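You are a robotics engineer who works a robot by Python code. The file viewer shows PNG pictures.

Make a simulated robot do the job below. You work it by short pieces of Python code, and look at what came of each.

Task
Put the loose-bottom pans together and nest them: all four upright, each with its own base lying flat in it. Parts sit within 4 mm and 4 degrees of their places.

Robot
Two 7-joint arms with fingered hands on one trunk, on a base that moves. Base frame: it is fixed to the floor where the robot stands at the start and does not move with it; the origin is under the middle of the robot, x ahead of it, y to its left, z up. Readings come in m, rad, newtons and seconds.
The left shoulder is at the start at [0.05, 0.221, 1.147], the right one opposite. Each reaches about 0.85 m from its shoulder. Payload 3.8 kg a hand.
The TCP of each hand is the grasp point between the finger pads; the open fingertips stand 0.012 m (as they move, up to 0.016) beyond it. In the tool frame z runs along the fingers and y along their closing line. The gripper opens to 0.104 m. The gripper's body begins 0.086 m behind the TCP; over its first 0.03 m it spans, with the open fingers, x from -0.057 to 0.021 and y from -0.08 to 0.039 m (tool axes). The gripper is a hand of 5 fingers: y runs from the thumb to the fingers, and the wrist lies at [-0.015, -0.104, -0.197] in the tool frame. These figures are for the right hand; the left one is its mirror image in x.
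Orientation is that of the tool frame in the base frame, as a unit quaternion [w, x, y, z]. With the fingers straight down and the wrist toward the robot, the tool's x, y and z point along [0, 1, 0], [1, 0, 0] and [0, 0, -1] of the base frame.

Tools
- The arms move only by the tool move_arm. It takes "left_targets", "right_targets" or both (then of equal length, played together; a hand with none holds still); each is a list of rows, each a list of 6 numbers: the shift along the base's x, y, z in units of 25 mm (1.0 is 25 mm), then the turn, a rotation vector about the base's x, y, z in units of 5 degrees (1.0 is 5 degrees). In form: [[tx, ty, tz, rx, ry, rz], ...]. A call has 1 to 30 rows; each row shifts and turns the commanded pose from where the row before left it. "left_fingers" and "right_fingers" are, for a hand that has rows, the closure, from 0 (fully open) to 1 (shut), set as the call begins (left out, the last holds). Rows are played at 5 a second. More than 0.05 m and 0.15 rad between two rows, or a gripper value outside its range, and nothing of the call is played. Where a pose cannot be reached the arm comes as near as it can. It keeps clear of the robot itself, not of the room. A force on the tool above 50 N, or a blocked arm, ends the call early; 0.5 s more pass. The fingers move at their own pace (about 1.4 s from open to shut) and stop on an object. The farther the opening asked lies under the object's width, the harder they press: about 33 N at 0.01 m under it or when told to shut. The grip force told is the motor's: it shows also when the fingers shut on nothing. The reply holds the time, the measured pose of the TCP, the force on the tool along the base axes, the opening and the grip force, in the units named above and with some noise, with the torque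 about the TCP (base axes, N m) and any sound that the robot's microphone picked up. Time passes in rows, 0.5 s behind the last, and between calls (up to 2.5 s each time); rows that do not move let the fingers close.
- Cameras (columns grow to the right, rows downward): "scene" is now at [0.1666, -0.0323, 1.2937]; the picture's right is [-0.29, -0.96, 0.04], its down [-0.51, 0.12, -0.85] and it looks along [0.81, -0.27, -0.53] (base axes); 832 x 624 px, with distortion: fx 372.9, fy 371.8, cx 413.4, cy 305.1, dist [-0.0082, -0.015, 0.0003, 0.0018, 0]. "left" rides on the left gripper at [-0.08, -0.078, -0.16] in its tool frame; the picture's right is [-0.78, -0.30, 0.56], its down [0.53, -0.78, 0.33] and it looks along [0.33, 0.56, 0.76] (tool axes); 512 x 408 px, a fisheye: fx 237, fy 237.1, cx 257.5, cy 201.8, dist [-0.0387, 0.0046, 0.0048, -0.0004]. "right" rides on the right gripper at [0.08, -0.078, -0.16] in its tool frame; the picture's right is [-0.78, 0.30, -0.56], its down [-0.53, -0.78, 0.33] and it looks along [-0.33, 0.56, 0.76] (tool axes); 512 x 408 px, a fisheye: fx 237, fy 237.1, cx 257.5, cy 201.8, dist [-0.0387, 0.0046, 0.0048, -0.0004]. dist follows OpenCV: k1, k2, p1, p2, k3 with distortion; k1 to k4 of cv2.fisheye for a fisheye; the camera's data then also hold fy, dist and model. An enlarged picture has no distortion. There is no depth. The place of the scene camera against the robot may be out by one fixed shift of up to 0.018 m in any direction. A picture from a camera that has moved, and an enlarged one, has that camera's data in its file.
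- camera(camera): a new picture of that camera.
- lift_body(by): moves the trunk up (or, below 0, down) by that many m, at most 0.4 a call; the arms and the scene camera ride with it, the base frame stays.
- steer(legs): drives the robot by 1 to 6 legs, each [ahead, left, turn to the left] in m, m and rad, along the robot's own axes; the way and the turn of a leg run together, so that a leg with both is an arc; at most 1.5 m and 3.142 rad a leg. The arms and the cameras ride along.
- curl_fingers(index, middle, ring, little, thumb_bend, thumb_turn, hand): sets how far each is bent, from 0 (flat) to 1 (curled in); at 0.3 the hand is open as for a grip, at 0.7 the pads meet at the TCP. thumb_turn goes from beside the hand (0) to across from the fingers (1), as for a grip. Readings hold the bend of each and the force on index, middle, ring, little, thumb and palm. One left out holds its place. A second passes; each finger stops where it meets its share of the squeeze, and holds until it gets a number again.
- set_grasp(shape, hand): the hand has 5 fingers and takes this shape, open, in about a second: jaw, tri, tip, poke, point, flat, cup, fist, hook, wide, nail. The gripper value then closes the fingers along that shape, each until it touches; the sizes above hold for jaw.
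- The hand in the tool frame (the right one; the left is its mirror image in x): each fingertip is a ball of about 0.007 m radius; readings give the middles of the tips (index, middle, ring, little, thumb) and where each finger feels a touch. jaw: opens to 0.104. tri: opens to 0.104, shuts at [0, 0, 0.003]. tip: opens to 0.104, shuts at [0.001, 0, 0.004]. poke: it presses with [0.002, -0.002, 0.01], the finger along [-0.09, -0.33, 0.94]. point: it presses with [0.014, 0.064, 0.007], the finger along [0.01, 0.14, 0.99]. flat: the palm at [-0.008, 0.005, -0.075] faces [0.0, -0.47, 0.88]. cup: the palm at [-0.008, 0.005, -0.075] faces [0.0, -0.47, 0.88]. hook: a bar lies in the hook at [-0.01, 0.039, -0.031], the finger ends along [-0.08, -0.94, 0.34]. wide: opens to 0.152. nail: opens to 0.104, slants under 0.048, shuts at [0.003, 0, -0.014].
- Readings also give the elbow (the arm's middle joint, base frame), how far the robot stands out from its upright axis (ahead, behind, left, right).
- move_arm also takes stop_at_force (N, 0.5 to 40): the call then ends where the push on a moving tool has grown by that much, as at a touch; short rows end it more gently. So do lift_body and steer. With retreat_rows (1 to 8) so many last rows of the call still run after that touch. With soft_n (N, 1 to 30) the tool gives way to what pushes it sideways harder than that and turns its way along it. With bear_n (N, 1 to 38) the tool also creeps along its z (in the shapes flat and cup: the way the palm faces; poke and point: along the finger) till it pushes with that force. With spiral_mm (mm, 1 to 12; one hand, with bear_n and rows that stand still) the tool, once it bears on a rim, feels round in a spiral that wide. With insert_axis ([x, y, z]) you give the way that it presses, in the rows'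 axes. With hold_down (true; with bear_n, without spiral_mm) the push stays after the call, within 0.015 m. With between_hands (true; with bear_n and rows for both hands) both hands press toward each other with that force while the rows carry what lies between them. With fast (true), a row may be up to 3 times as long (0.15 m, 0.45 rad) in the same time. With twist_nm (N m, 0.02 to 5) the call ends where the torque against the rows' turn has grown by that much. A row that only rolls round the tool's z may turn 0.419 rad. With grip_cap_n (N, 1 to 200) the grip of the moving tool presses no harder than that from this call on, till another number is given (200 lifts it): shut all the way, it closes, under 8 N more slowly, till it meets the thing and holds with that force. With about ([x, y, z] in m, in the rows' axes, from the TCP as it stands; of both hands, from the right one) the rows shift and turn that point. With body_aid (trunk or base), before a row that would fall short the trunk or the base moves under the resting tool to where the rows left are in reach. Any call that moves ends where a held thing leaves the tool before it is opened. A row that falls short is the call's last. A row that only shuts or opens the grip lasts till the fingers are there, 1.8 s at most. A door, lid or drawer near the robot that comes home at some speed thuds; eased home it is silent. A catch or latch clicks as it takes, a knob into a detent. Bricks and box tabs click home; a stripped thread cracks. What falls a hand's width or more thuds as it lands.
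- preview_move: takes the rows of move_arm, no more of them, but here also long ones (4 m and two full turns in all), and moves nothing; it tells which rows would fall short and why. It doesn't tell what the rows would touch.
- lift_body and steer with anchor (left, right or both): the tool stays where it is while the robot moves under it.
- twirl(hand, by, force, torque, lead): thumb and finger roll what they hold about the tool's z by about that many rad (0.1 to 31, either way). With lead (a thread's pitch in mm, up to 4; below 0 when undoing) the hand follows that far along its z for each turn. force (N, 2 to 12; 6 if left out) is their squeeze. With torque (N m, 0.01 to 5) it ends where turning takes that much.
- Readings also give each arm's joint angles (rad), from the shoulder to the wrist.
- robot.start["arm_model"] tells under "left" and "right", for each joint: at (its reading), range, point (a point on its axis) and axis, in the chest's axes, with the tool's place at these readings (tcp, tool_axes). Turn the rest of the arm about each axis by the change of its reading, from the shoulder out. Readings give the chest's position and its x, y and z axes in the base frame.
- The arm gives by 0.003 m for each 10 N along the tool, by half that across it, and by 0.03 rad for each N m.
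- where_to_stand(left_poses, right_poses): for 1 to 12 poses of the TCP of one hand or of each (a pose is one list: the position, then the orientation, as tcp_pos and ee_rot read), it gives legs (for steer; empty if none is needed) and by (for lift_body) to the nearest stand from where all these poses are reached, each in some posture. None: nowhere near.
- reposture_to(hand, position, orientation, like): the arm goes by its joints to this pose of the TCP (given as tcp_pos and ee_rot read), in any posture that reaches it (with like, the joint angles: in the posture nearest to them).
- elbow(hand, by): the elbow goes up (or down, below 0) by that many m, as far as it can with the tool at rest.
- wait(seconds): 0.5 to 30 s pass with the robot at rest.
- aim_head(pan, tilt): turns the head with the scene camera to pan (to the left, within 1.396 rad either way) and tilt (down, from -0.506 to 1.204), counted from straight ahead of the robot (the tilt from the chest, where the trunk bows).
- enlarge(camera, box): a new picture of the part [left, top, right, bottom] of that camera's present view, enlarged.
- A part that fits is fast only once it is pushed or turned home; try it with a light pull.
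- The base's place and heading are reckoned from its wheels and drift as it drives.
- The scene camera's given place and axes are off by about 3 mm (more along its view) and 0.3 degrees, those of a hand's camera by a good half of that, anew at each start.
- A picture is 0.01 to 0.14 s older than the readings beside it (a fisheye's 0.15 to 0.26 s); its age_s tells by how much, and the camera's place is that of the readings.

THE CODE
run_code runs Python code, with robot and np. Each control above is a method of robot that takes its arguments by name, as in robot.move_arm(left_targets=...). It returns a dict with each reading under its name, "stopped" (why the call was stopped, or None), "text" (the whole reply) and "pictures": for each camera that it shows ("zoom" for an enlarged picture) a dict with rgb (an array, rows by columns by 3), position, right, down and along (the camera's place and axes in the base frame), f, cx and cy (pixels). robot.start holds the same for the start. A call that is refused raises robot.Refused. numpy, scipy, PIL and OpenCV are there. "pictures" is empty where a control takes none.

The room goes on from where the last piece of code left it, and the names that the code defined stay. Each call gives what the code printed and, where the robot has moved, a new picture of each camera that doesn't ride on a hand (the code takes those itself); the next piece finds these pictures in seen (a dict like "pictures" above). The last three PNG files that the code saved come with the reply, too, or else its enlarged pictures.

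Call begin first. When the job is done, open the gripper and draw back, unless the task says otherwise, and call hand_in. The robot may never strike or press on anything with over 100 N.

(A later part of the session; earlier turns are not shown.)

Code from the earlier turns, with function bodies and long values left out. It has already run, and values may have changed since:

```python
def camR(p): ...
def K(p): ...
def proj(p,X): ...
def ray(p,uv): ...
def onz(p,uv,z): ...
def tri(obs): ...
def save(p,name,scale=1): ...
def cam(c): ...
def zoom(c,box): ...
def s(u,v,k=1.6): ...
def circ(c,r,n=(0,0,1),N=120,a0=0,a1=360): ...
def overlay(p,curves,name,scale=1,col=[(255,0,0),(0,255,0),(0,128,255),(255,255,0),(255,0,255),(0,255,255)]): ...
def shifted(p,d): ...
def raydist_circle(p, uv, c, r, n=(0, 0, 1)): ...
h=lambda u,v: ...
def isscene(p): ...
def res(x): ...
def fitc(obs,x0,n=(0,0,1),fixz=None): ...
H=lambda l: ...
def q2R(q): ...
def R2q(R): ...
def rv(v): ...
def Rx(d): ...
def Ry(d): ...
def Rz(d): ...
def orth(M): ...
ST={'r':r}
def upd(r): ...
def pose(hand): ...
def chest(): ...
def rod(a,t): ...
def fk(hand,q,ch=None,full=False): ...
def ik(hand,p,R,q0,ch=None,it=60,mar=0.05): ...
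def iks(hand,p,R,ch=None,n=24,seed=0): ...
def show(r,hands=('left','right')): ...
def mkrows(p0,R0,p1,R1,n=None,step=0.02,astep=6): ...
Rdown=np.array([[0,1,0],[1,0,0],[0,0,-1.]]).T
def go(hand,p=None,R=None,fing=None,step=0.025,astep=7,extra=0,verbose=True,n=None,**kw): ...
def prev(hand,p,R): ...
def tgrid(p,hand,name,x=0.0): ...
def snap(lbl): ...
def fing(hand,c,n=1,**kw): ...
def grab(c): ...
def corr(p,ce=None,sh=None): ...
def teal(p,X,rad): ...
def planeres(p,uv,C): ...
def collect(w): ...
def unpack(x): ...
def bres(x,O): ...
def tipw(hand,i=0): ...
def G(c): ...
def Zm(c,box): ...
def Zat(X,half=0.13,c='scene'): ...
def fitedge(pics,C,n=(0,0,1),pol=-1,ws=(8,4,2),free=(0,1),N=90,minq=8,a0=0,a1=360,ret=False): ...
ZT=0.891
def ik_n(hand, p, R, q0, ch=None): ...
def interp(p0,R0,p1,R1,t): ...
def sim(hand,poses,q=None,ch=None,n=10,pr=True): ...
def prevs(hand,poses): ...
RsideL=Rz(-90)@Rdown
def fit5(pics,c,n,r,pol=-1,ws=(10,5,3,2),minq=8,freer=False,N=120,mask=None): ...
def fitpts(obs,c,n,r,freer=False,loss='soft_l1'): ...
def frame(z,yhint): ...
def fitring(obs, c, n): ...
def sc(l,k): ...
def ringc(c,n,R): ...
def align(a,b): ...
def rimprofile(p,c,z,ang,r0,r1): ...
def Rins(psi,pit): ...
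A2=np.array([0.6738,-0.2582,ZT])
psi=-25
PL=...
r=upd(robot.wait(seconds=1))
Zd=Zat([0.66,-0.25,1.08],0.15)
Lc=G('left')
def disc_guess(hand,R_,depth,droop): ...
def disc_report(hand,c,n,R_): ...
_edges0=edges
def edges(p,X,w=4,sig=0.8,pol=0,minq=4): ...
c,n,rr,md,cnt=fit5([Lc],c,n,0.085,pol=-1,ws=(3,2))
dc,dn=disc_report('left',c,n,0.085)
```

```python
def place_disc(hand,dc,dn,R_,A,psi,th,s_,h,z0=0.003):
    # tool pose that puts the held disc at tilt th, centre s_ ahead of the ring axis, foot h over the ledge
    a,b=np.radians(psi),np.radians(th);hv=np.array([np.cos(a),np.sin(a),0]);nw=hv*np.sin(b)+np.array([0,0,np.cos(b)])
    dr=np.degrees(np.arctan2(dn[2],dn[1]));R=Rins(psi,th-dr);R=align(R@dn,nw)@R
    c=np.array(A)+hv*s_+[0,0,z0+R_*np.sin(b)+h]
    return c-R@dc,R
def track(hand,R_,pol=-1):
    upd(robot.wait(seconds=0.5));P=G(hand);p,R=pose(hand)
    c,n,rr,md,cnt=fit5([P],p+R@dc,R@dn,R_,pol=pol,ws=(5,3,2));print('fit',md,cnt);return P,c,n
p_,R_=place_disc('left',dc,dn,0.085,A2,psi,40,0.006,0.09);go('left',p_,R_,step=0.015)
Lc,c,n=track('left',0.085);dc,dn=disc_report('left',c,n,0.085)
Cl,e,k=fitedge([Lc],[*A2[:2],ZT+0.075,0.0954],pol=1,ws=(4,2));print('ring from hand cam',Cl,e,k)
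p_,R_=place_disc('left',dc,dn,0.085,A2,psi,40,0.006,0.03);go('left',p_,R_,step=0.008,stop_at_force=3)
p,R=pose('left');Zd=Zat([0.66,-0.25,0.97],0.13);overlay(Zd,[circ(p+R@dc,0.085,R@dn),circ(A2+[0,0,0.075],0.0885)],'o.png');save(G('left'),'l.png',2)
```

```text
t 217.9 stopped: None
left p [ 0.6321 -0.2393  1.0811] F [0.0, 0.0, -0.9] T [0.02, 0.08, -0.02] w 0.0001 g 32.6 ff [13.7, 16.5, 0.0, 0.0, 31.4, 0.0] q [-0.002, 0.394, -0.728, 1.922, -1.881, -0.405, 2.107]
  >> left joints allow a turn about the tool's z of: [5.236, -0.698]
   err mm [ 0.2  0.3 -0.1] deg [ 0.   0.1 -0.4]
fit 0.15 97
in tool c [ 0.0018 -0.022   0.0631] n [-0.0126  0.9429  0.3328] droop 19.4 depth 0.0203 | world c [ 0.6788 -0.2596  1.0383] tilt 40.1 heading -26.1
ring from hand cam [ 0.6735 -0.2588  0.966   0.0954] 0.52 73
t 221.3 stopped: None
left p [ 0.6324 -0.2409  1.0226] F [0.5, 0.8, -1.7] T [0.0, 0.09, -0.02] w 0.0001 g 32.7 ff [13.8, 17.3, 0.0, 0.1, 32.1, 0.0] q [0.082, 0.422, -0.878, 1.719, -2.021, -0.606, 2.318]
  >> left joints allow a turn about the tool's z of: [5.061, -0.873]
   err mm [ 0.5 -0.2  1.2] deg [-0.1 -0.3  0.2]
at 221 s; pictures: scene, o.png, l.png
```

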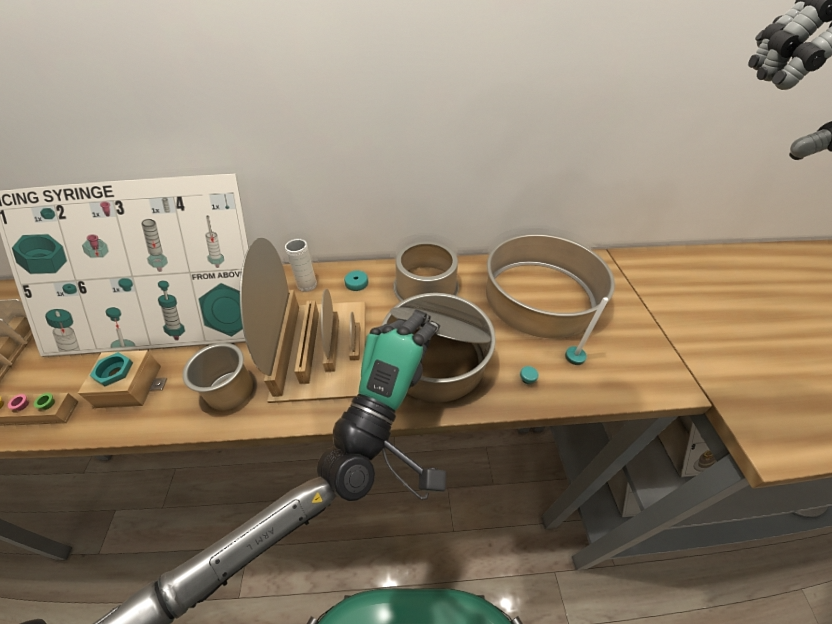

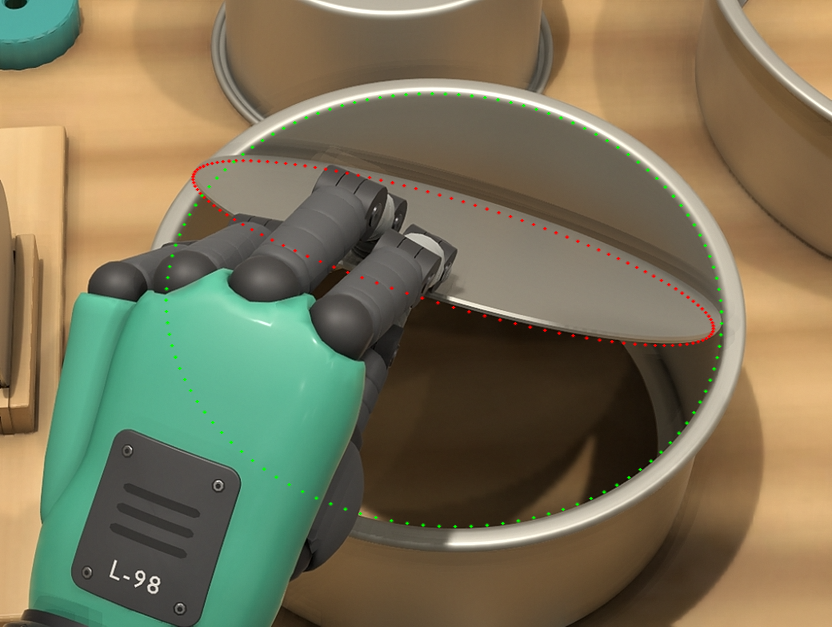

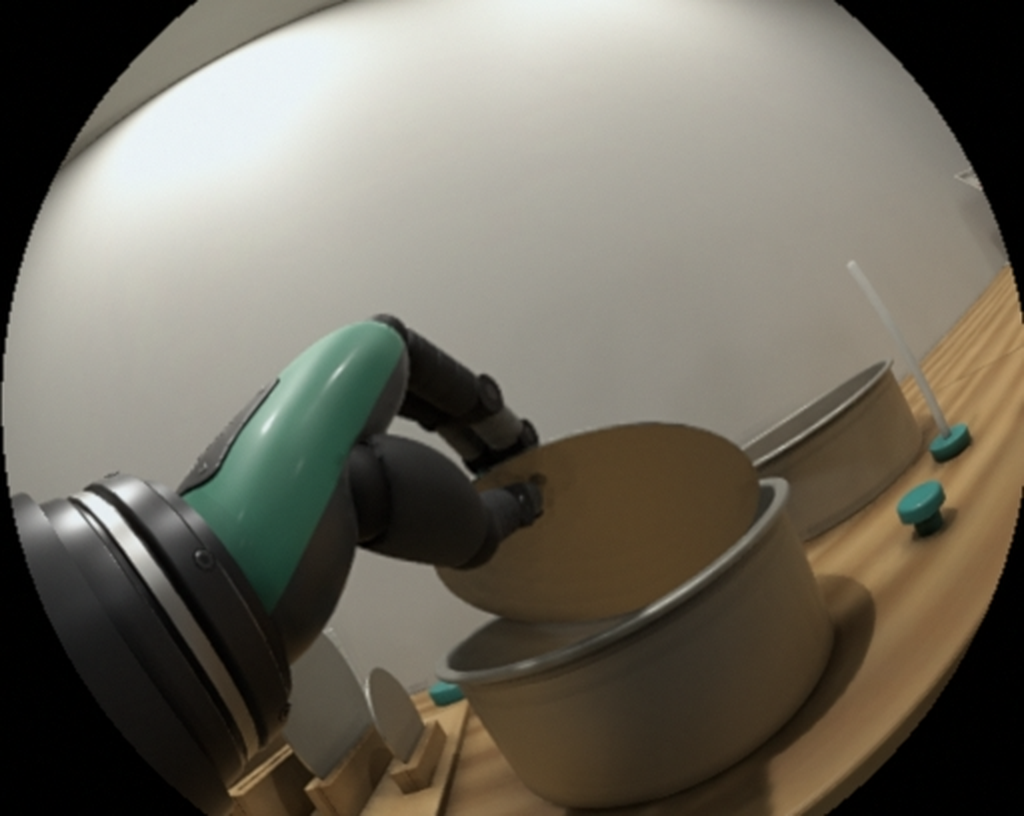

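```python
p_,R_=place_disc('left',dc,dn,0.085,A2+[0.0003,0.0007,0],psi,40,0.010,0.012);go('left',p_,R_,step=0.004,stop_at_force=3)
p_,R_=place_disc('left',dc,dn,0.085,A2+[0.0003,0.0007,0],psi,40,0.0125,-0.002);go('left',p_,R_,step=0.002,stop_at_force=3)
r=upd(robot.wait(seconds=1));show(r,('left',))
p,R=pose('left');Zd=Zat([0.66,-0.25,0.95],0.13);overlay(Zd,[circ(p+R@dc,0.085,R@dn),circ(A2+[0,0,0.075],0.0885)],'o.png');overlay(G('left'),[circ(p+R@dc,0.085,R@dn)],'l.png',2)
```

```text
t 222.8 stopped: None
left p [ 0.6358 -0.2423  1.0031] F [-0.7, 0.4, -1.4] T [0.02, 0.02, 0.01] w 0.0001 g 33.1 ff [13.9, 17.7, 0.1, 0.0, 32.4, 0.0] q [0.12, 0.419, -0.92, 1.641, -2.054, -0.651, 2.388]
  >> left joints allow a turn about the tool's z of: [5.061, -1.047]
   err mm [-0.  -0.6 -0.3] deg [-0.1 -0.3 -0.3]
t 225.3 stopped: None
left p [ 0.6372 -0.2428  0.989 ] F [0.4, 0.2, -0.1] T [0.0, 0.03, -0.04] w 0.0001 g 33.0 ff [14.3, 16.7, 0.0, 0.0, 32.0, 0.0] q [0.119, 0.393, -0.916, 1.583, -2.101, -0.667, 2.429]
  >> left joints allow a turn about the tool's z of: [5.061, -1.047]
   err mm [-0.9 -0.1 -0.4] deg [0.1 0.  0.2]
t 226.3 stopped: None
left p [ 0.6371 -0.2428  0.9889] F [0.5, 0.7, -0.4] T [0.04, 0.01, 0.01] w 0.0001 g 33.7 ff [14.5, 16.7, 0.1, 0.0, 31.9, 0.1] q [0.117, 0.393, -0.913, 1.587, -2.096, -0.66, 2.426]
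at 226 s; pictures: scene, o.png, l.png
```

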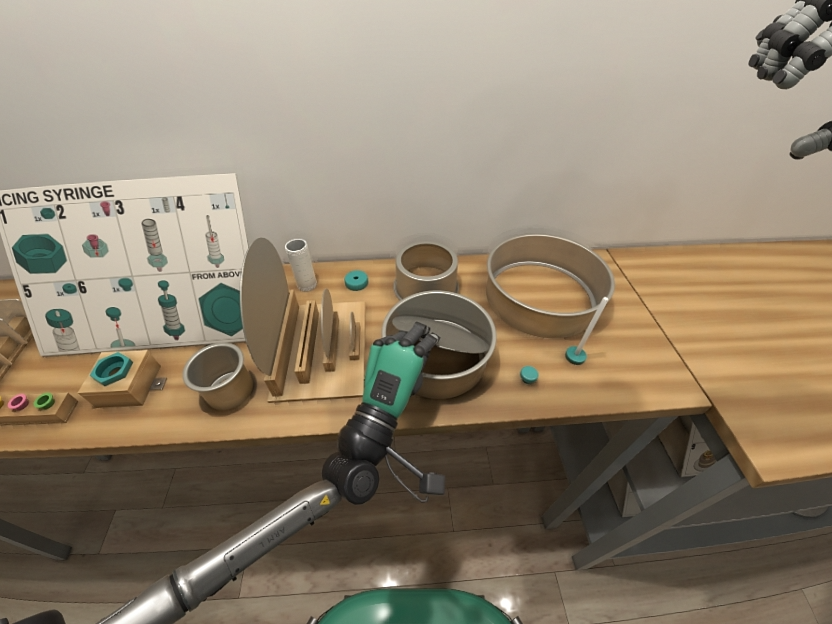

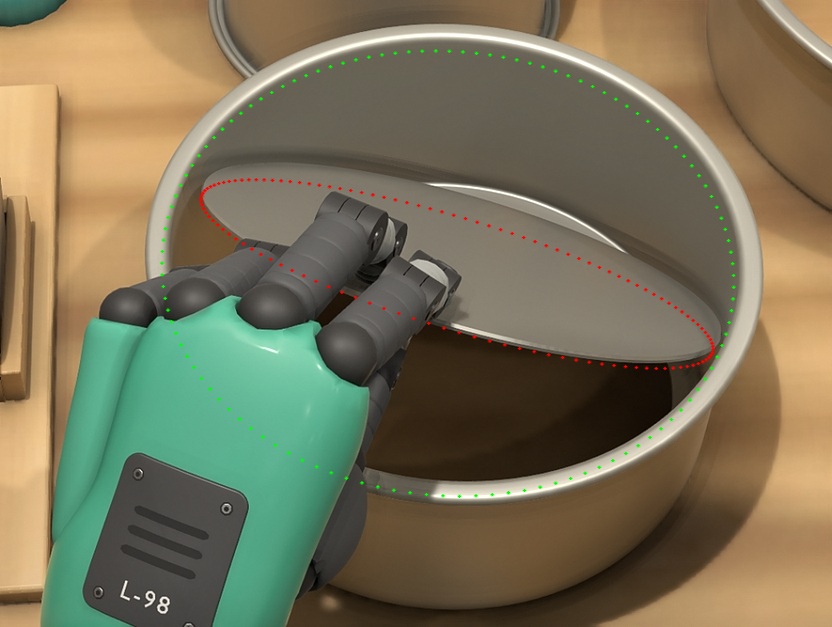

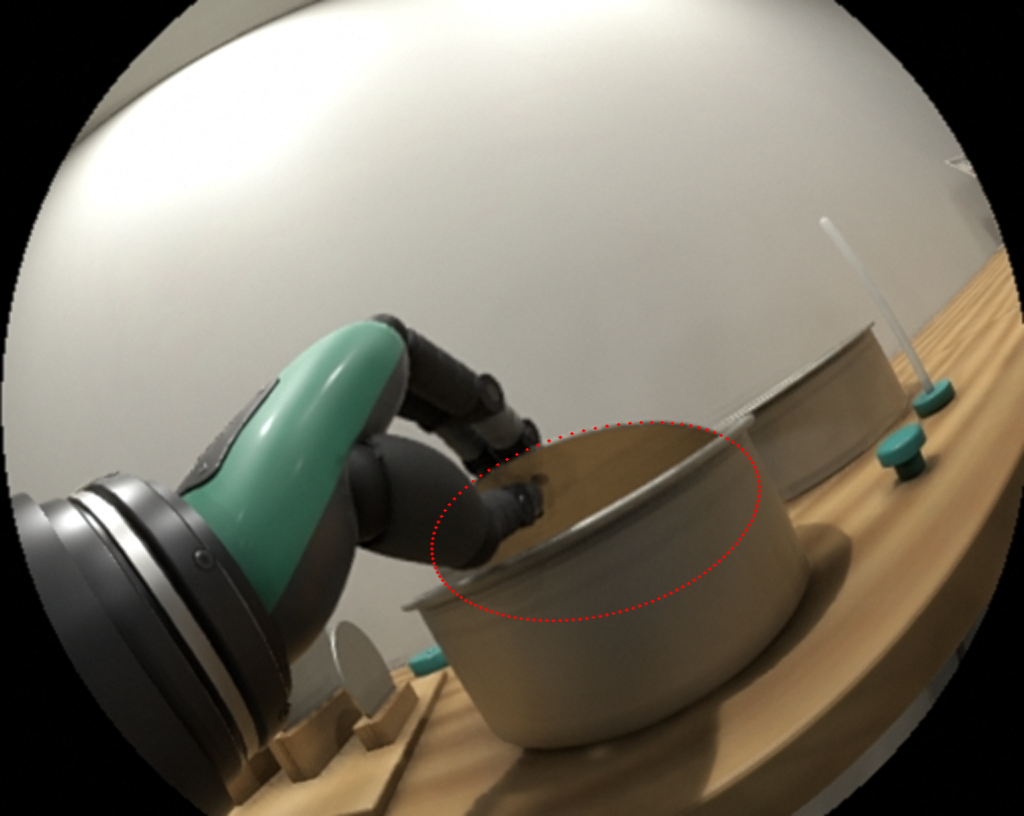

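```python
def ringpos(C,r=0.0954,z=None,pics=None):
    z=ZT+0.075 if z is None else z
    pics=pics or [Zat([C[0],C[1],z-0.02],r+0.04)]
    Cn,e,k=fitedge(pics,[C[0],C[1],z,r],pol=1,ws=(8,4,2,1));print('ring',Cn,e,k);return np.array([Cn[0],Cn[1],ZT])
A2=ringpos(A2+[0.004,-0.002,0],pics=[Zd])
hv=np.array([np.cos(np.radians(psi)),np.sin(np.radians(psi)),0])
p,R=pose('left');print((p-A2)@hv,p[2]-ZT)
go('left',p-0.0015*hv-[0,0,0.001],Rins(psi,34),astep=3,stop_at_force=4)
go('left',pose('left')[0]-0.003*hv-[0,0,0.008],Rins(psi,38),step=0.002,stop_at_force=4)
Zd=Zat([0.66,-0.25,0.95],0.13);overlay(Zd,[circ(A2+[0,0,0.075],0.0885)],'o.png');save(G('left'),'l.png',2);print(ST['r']['left_fingertips'])
```

```text
ring [ 0.6798 -0.2605  0.966   0.0954] 0.09 77
-0.04622229596350271 0.09789999999999999
t 227.7 stopped: None
left p [ 0.6363 -0.2423  0.9872] F [0.0, 0.2, -1.0] T [0.01, 0.01, -0.02] w 0.0001 g 33.5 ff [13.0, 15.2, 0.1, 0.1, 29.0, 0.0] q [-0.079, 0.262, -0.635, 1.773, -1.752, -0.236, 1.902]
  >> left joints allow a turn about the tool's z of: [5.236, -0.524]
   err mm [ 0.6 -0.1 -0.7] deg [ 0.2 -0.2  0.2]
t 229.5 stopped: None
left p [ 0.6334 -0.2406  0.9782] F [-0.1, 0.1, -0.3] T [-0.02, -0.05, 0.0] w 0.0001 g 32.7 ff [13.2, 15.9, 0.1, 0.0, 29.3, 0.0] q [-0.082, 0.269, -0.627, 1.805, -1.307, -0.215, 1.477]
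  >> left joints allow a turn about the tool's z of: [5.236, -0.524]
   err mm [-0.2  0.4 -1. ] deg [-0.1  0.2 -0.2]
[[-0.0096, 0.0032, 0.003], [0.0092, 0.0024, 0.0028], [0.0251, -0.0038, -0.0664], [0.0368, -0.0052, -0.0709], [-0.0001, -0.0063, 0.0033]]
at 230 s; pictures: scene, o.png, l.png
```

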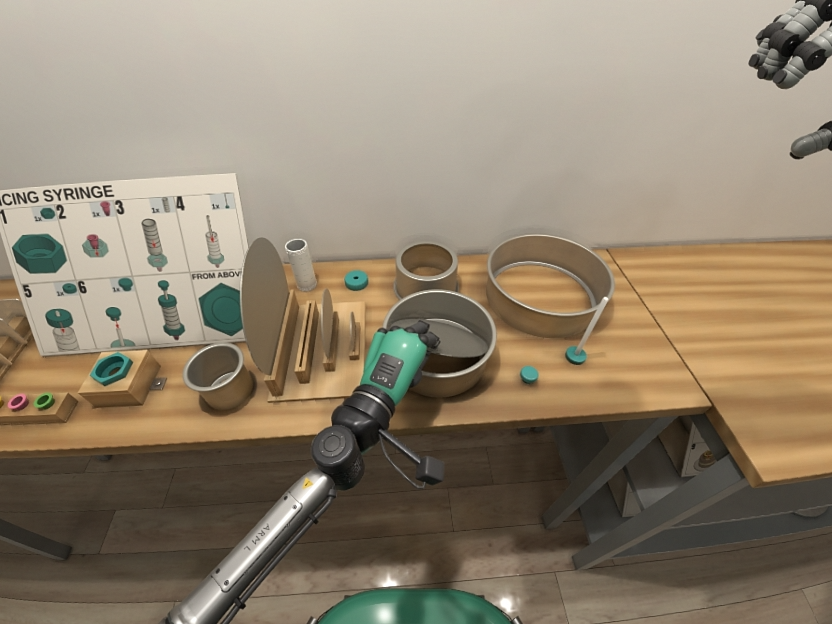

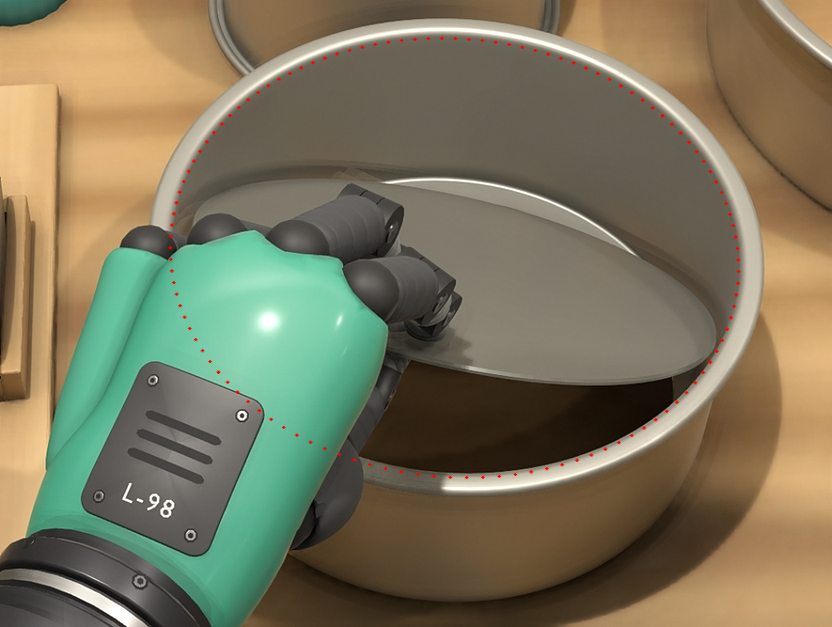

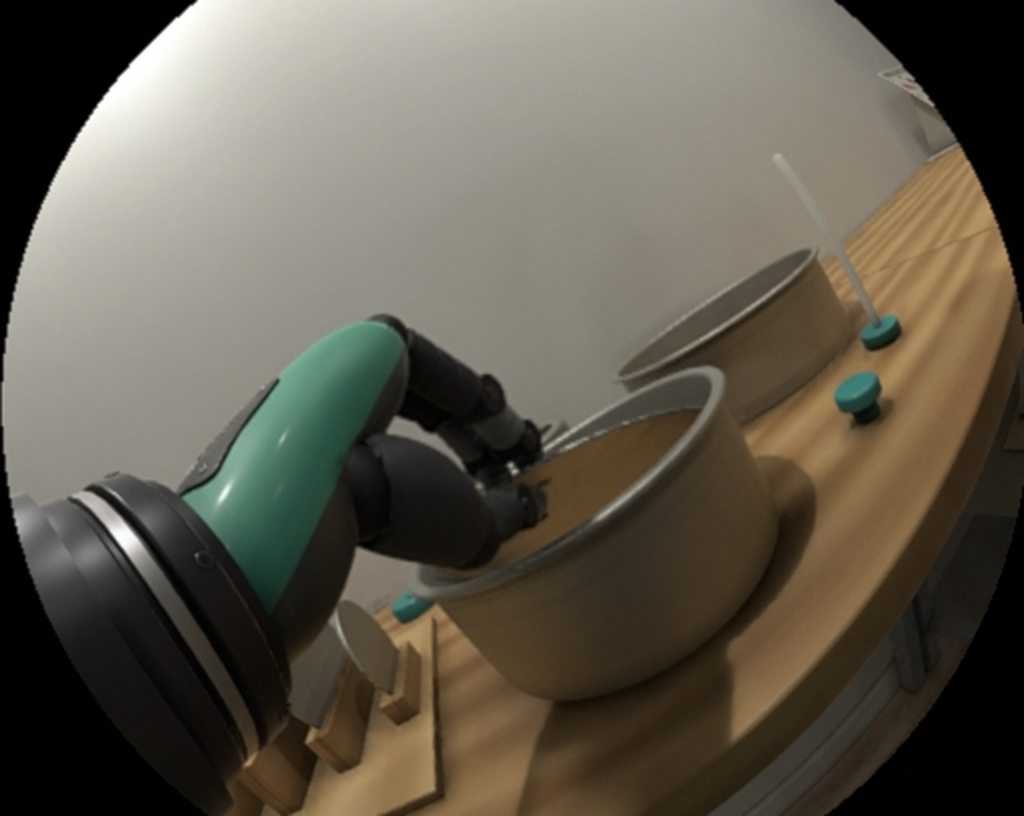

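```python
r=fing('left',0.88,2);show(r,('left',))
p,R=pose('left');d=-R[:,2]*0.045
r=go('left',p+d,R,n=2)
go('left',pose('left')[0]+[-0.03,0.02,0.08],verbose=False)
Zd=Zat([0.67,-0.26,0.93],0.13);save(Zd,'o.png')
```

```text
t 231.2 stopped: None
left p [ 0.6339 -0.2409  0.9784] F [1.6, 0.0, 2.5] T [0.06, 0.13, -0.02] w 0.0133 g 0.2 ff [0.1, 0.1, 0.0, 0.0, 4.8, 0.1] q [-0.077, 0.274, -0.634, 1.806, -1.288, -0.222, 1.463]
  >> left joints allow a turn about the tool's z of: [5.236, -0.524]
t 232.7 stopped: None
left p [ 0.6015 -0.2258  1.0079] F [0.4, 0.4, -0.1] T [-0.01, -0.02, 0.0] w 0.0132 g 0.1 ff [0.1, 0.0, 0.0, 0.1, 0.1, 0.0] q [-0.133, 0.414, -0.67, 1.998, -1.114, -0.318, 1.342]
  >> left joints allow a turn about the tool's z of: [2.269, -0.524]
   err mm [-0.5 -0.1  1.7] deg [0. 0. 0.]
at 234 s; pictures: scene, o.png
```

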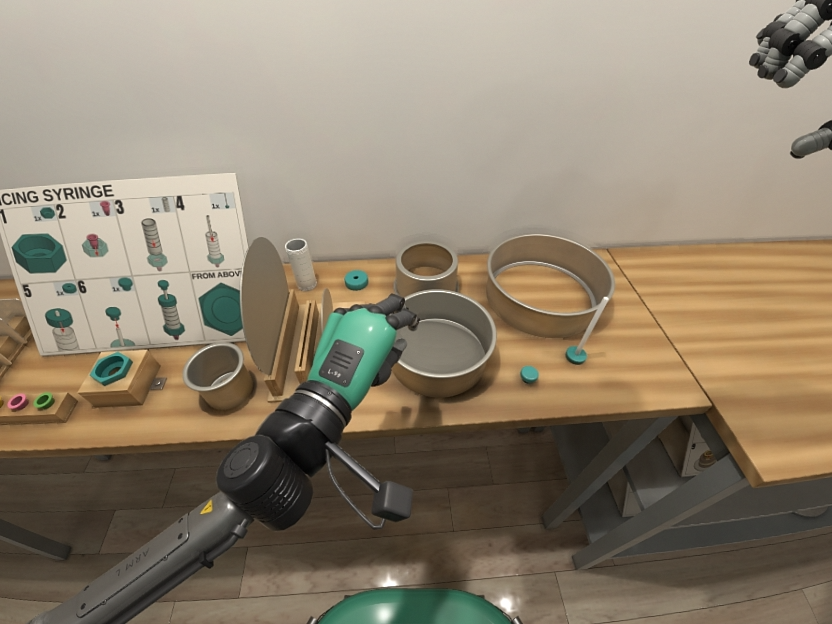

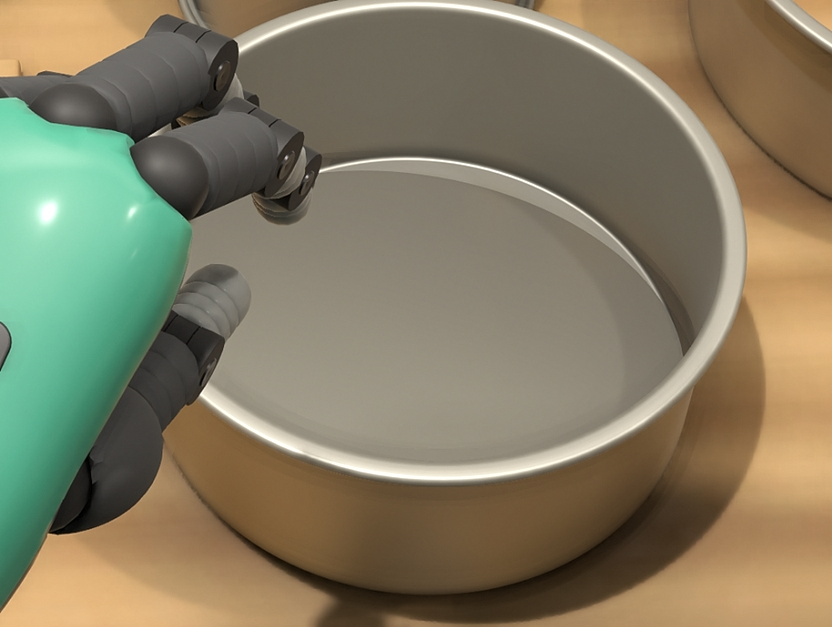

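```python
upd(robot.set_grasp(shape='jaw',hand='left'))
go('left',[0.60,-0.14,1.13],Rins(-40,80),fing=0.3,verbose=False);upd(robot.wait(seconds=0.5))
Zd=Zat([0.68,-0.26,0.93],0.125);A2=ringpos(A2,pics=[Zd]);Lc=G('left')
th=np.radians(14);n0=hv*np.sin(th)+[0,0,np.cos(th)];c0=A2-0.003*hv+[0,0,0.002+0.085*np.sin(th)]
overlay(Zd,[circ(c0,0.0855,n0)],'o.png');overlay(Lc,[circ(c0,0.0855,n0)],'l.png',2)
```

```text
ring [ 0.6819 -0.2609  0.966   0.0954] 0.13 85
at 238 s; pictures: scene, o.png, l.png
```

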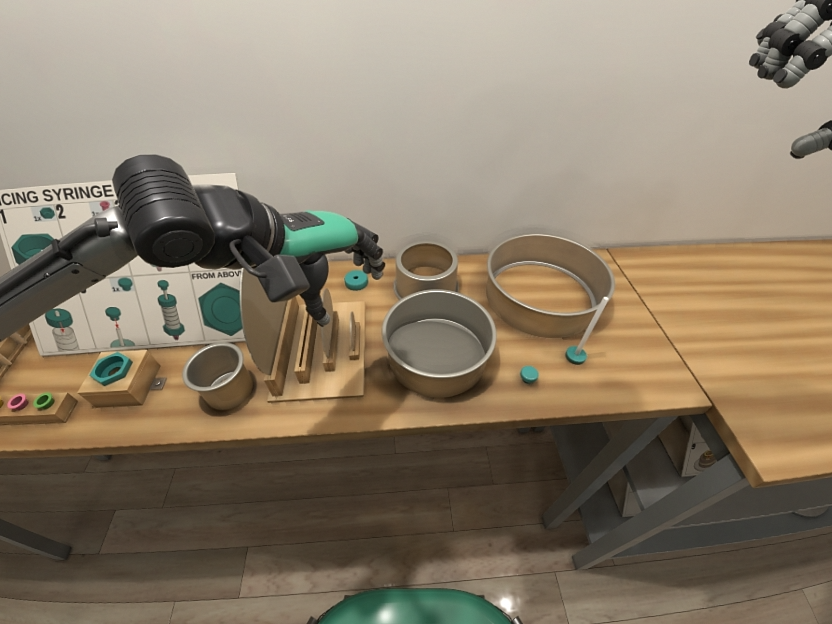

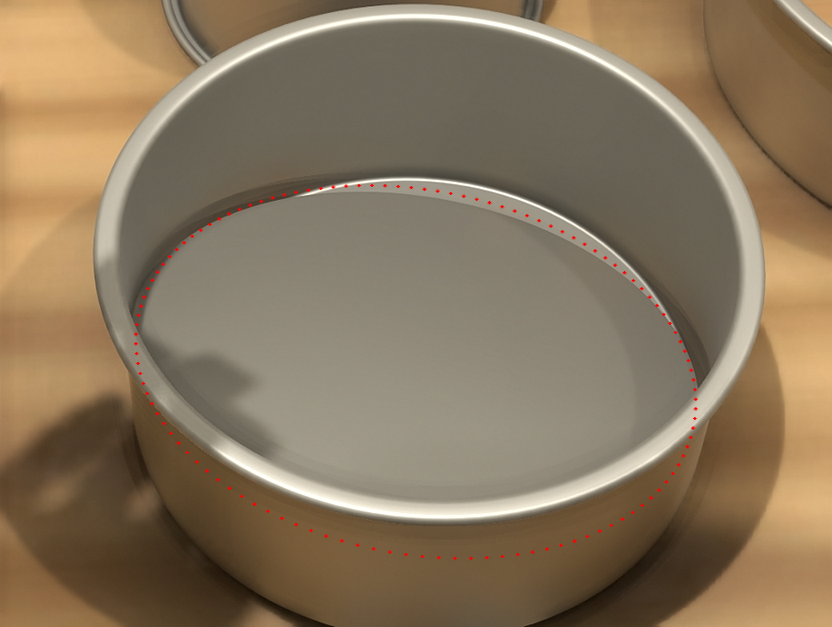

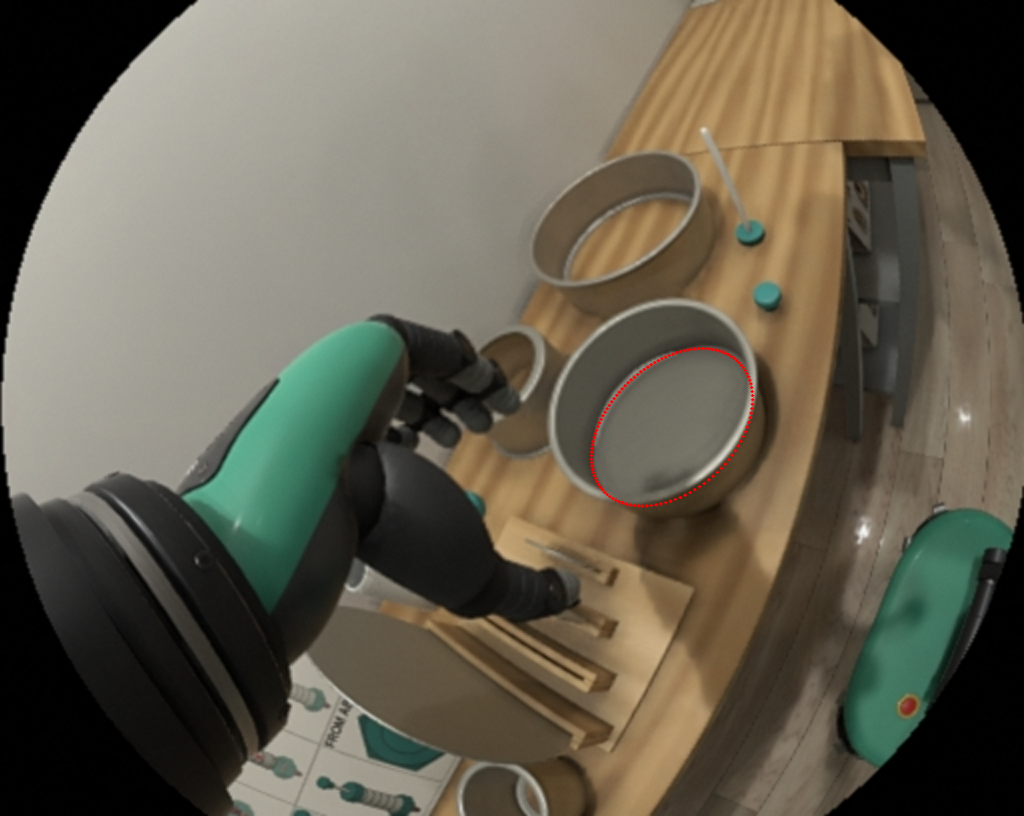

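```python
Rk=Rins(psi,87);to=Rk@np.array(ST['r']['left_fingertips'][4]);print(ST['r']['left_fingertips'])
tp=A2-0.069*hv
go('left',tp+[0,0,0.12]-to,Rk,verbose=False)
go('left',tp+[0,0,0.062]-to,Rk,step=0.01,stop_at_force=4)
go('left',tp+[0,0,0.016]-to,Rk,step=0.003,stop_at_force=8);print(tipw('left',4)-A2)
Zd=Zat([0.68,-0.26,0.93],0.125);overlay(Zd,[circ(A2+[0,0,0.004],0.0855)],'o.png')
```

```text
[[-0.0057, 0.0425, 0.0035], [0.0109, 0.0438, 0.004], [0.028, 0.0434, 0.0004], [0.0426, 0.0454, -0.0131], [-0.0008, -0.046, 0.0027]]
t 242.8 stopped: None
left p [ 0.6615 -0.2507  0.958 ] F [0.0, -0.7, 0.3] T [0.01, -0.01, -0.04] w 0.074 g 0.1 ff [0.0, 0.0, 0.0, 0.0, 0.1, 0.1] q [0.784, 0.391, -1.162, 1.644, 0.412, -1.094, 0.724]
  >> left joints allow a turn about the tool's z of: [1.92, -1.745]
   err mm [ 0.3 -0.3 -0.1] deg [-0.1 -0.   0.2]
t 244.5 stopped: stopped in row 6 (left hand): the force on the tool changed by as much as was asked; the commanded pose now lies on the row's line, as far along as the tool got
left p [ 0.6628 -0.2504  0.9507] F [0.6, -0.8, 1.5] T [0.01, 0.1, 0.03] w 0.0726 g 0.0 ff [0.0, 0.0, 0.0, 0.0, 1.3, 0.1] q [0.775, 0.382, -1.164, 1.623, 0.403, -1.079, 0.721]
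  >> left joints allow a turn about the tool's z of: [1.92, -1.745]
  >> stopped in row 6 (left hand): the force on the tool changed by as much as was asked; the commanded pose now lies on the row's line, as far along as the tool got
   err mm [ 1.6 -0.  38.6] deg [-0.1  0.1  0.2]
[-0.0586  0.0289  0.0544]
at 245 s; pictures: scene, o.png
```

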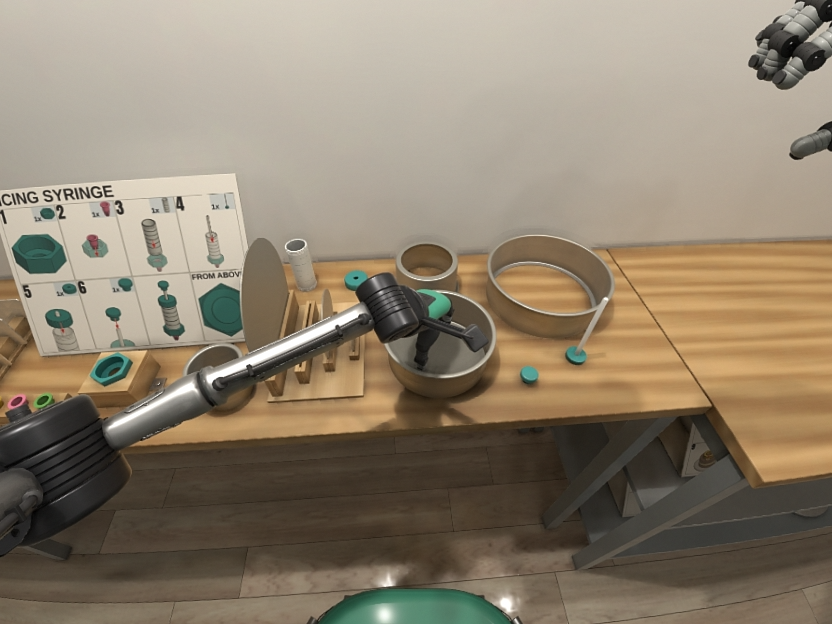

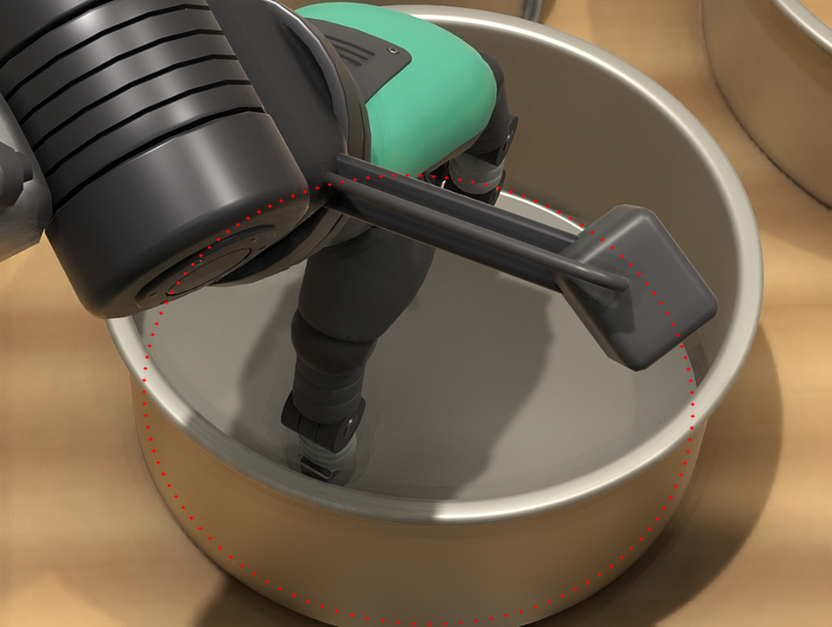

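```python
go('left',pose('left')[0]+[0,0,0.012],verbose=False)
r=fing('left',0.1,3)
Rk=Rins(psi,97);to=Rk@np.array(ST['r']['left_fingertips'][4]);print(ST['r']['left_fingertips'])
tp=A2-0.074*hv
go('left',tp+[0,0,0.068]-to,Rk,step=0.005,stop_at_force=4);print(tipw('left',4)-A2)
go('left',tp+[0,0,0.05]-to,Rk,step=0.002,stop_at_force=4);print(tipw('left',4)-A2,(tipw('left',4)-A2)@hv)
Zd=Zat([0.68,-0.26,0.93],0.125);overlay(Zd,[circ(A2+[0,0,0.004],0.0855)],'o.png');save(G('left'),'l.png',2)
```

```text
[[-0.0051, 0.0539, 0.0039], [0.0108, 0.0539, 0.0039], [0.0285, 0.0536, 0.0002], [0.0427, 0.0503, -0.016], [-0.0001, -0.0551, 0.0029]]
t 247.2 stopped: None
left p [ 0.666  -0.2545  0.9549] F [0.1, 0.1, -0.5] T [0.01, 0.03, 0.06] w 0.0946 g 0.2 ff [0.0, 0.0, 0.0, 0.0, 0.0, 0.0] q [0.862, 0.288, -1.143, 1.478, 0.588, -1.21, 0.606]
  >> left joints allow a turn about the tool's z of: [1.571, -1.571]
   err mm [ 1.2 -1.7 -0.3] deg [-0.4  0.2 -0.3]
[-0.0657  0.0299  0.0678]
t 249.7 stopped: stopped in row 9 (left hand): the force on the tool changed by as much as was asked; the commanded pose now lies on the row's line, as far along as the tool got
left p [ 0.6633 -0.2532  0.941 ] F [1.6, -0.9, 2.0] T [0.03, 0.12, -0.01] w 0.0936 g 0.0 ff [0.1, 0.0, 0.0, 0.0, 1.7, 0.1] q [0.841, 0.283, -1.157, 1.459, 0.555, -1.189, 0.618]
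  >> left joints allow a turn about the tool's z of: [1.571, -1.571]
  >> stopped in row 9 (left hand): the force on the tool changed by as much as was asked; the commanded pose now lies on the row's line, as far along as the tool got
   err mm [-1.5 -0.4  3.8] deg [ 0.  -0.4  0.4]
[-0.0687  0.0306  0.0535] -0.07521804420431923
at 250 s; pictures: scene, o.png, l.png
```

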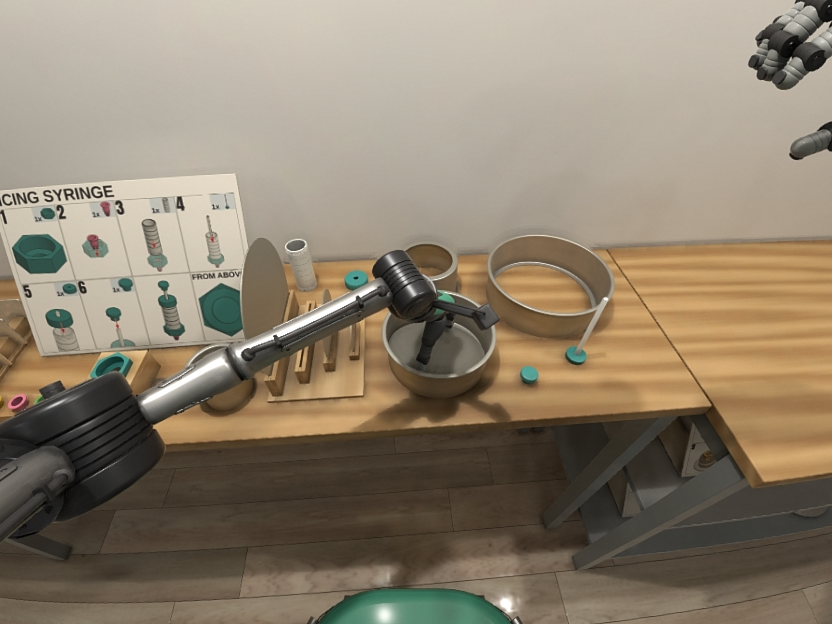

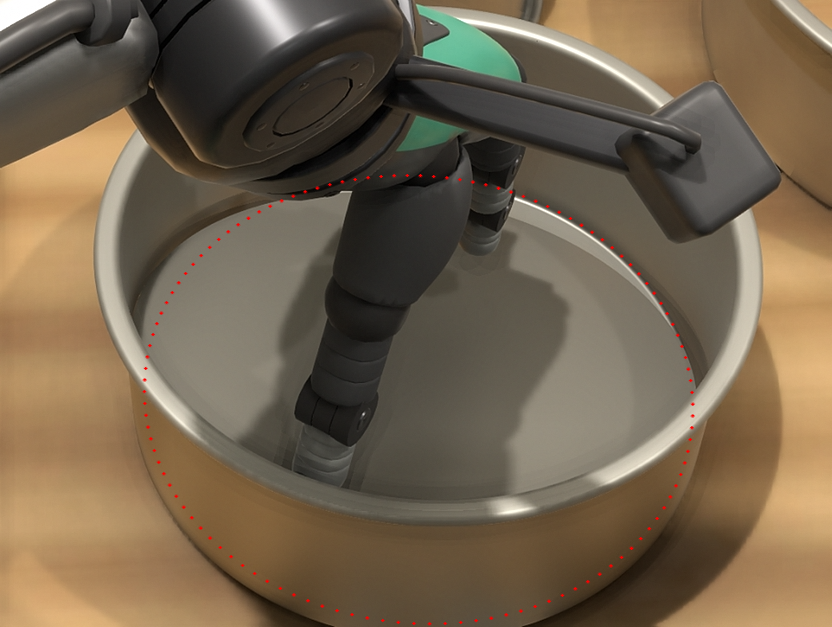

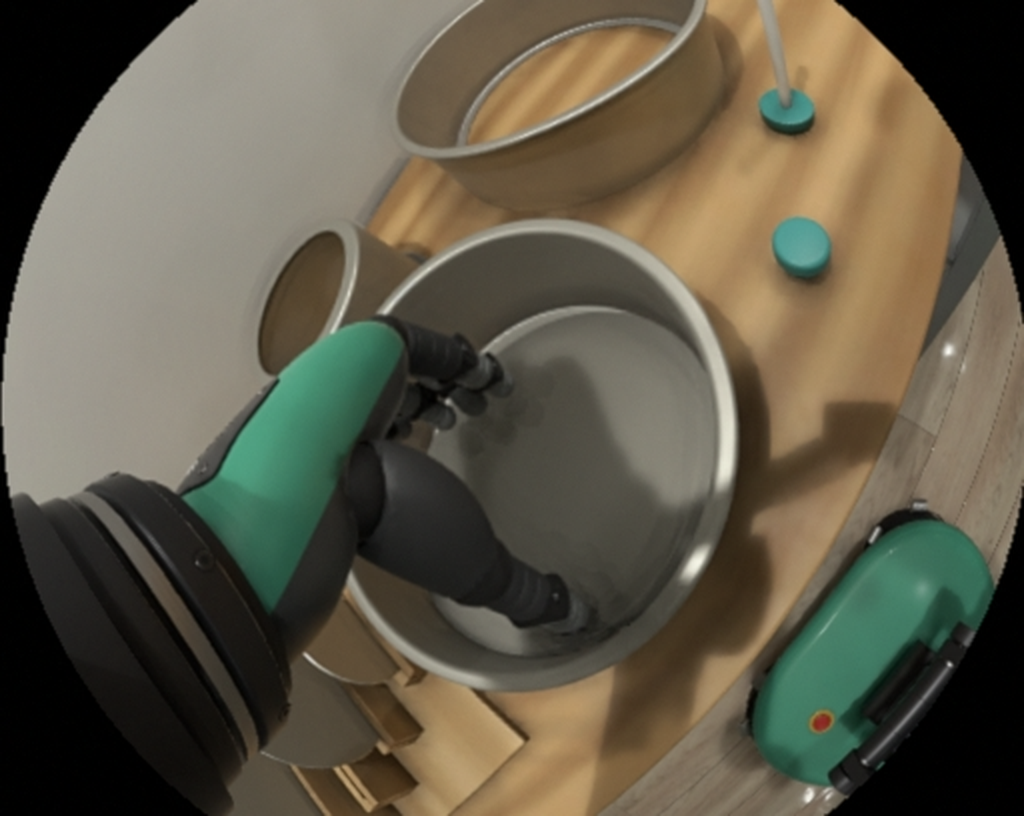

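```python
go('left',pose('left')[0]-0.004*hv-[0,0,0.014],step=0.0015,stop_at_force=14);print(tipw('left',4)-A2,(tipw('left',4)-A2)@hv)
Zd=Zat([0.68,-0.26,0.93],0.125);overlay(Zd,[circ(A2+[0,0,0.004],0.0855)],'o.png')
```

```text
t 251.9 stopped: stopped in row 9 (left hand): the force on the tool changed by as much as was asked; the commanded pose now lies on the row's line, as far along as the tool got
left p [ 0.6644 -0.2523  0.9397] F [1.1, -1.4, 3.0] T [0.06, 0.14, -0.02] w 0.0949 g 0.1 ff [0.0, 0.0, 0.0, 0.1, 2.4, 0.0] q [0.841, 0.278, -1.154, 1.452, 0.56, -1.196, 0.613]
  >> left joints allow a turn about the tool's z of: [1.571, -1.571]
  >> stopped in row 9 (left hand): the force on the tool changed by as much as was asked; the commanded pose now lies on the row's line, as far along as the tool got
   err mm [ 4.7 -0.8 12.7] deg [ 0.5  0.7 -0.1]
[-0.0657  0.0302  0.0517] -0.07230578332379389
at 252 s; pictures: scene, o.png
```

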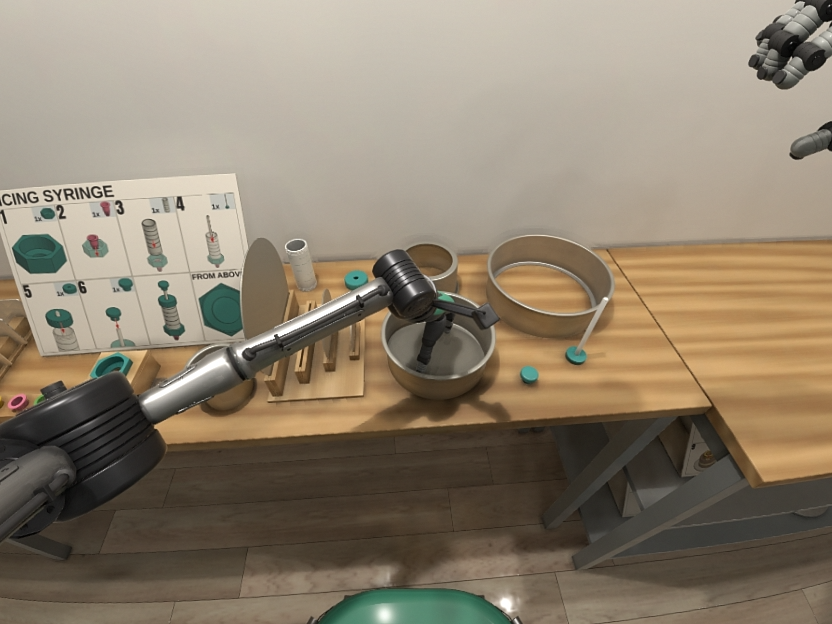

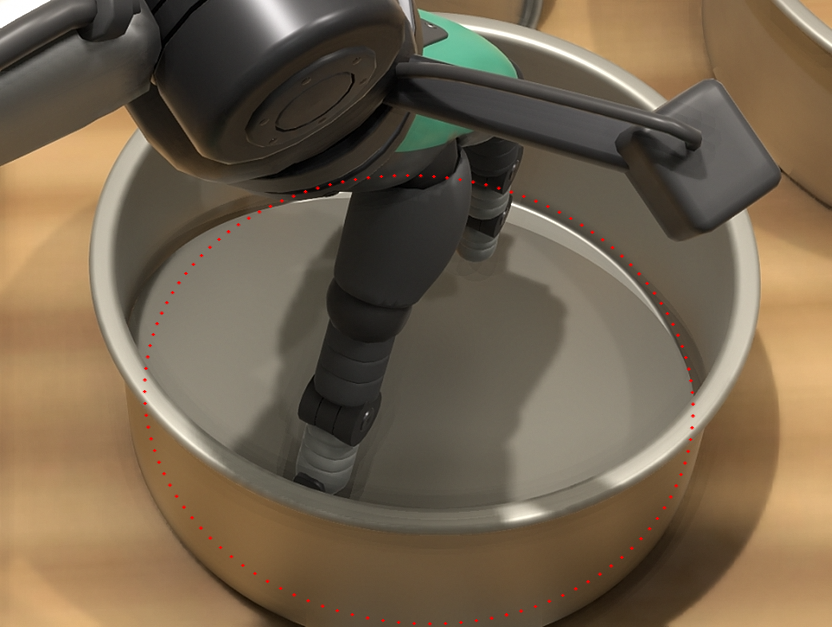

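```python
go('left',pose('left')[0]+0.006*hv+[0,0,0.02],verbose=False)
go('left',pose('left')[0]+[0,0,0.10],verbose=False)
go('left',[0.52,0.02,1.22],Rins(-45,70),verbose=False)
A2=ringpos(A2-0.002*hv)
upd(robot.set_grasp(shape='wide',hand='right'))
Rw=Rz(65)@Rdown
gw=A2+0.005*Rw[:,0]+[0,0,0.043]
PR=[(np.array([0.62,-0.36,1.2]),Rw),(gw+[0,0,0.1],Rw),(gw,Rw)];sim('right',PR);prevs('right',PR)
for p_,R_ in PR[:2]: go('right',p_,R_,fing=0.2,verbose=False)
go('right',gw,Rw,step=0.01,stop_at_force=3);print(ST['r']['right_fingertips'])
Zd=Zat([0.68,-0.26,0.95],0.14);save(Zd,'o.png');save(G('right'),'r.png',2)
```

```text
ring [ 0.6789 -0.2595  0.966   0.0954] 0.11 90
right [ 0.62 -0.36  1.2 ] err 0.0 margin 0.33 q [ 1.02  0.88 -0.71  1.89  1.54 -1.44 -0.29] elbow [ 0.37 -0.65  1.25] wrist [ 0.59 -0.46  1.4 ]
right [ 0.674 -0.257  1.034] err 0.0 margin 0.61 q [ 0.96  0.58 -1.04  1.57  1.27 -1.1  -0.36] elbow [ 0.4  -0.58  1.2 ] wrist [ 0.64 -0.36  1.23]
right [ 0.674 -0.257  0.934] err 0.0002 margin 0.93 q [ 0.84  0.52 -1.1   1.4   1.24 -0.92 -0.49] elbow [ 0.39 -0.56  1.17] wrist [ 0.64 -0.36  1.13]
10 rows each: every row is in reach
t 267.7 stopped: None
right p [ 0.6756 -0.2582  0.9351] F [-0.8, 1.0, -0.5] T [0.02, 0.03, 0.02] w 0.1214 g 0.1 ff [0.1, 0.0, 0.0, 0.0, 0.1, 0.1] q [0.724, 0.466, -0.908, 1.41, 1.127, -1.025, -0.543]
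  >> right joints allow a turn about the tool's z of: [2.967, -1.222]
   err mm [ 1.2 -0.8  1.1] deg [ 0.1 -0.1  0. ]
[[0.0054, 0.0675, -0.0016], [-0.011, 0.068, -0.001], [-0.0276, 0.0681, -0.0056], [-0.0432, 0.0649, -0.025], [-0.0002, -0.0689, -0.0029]]
at 268 s; pictures: scene, o.png, r.png
```

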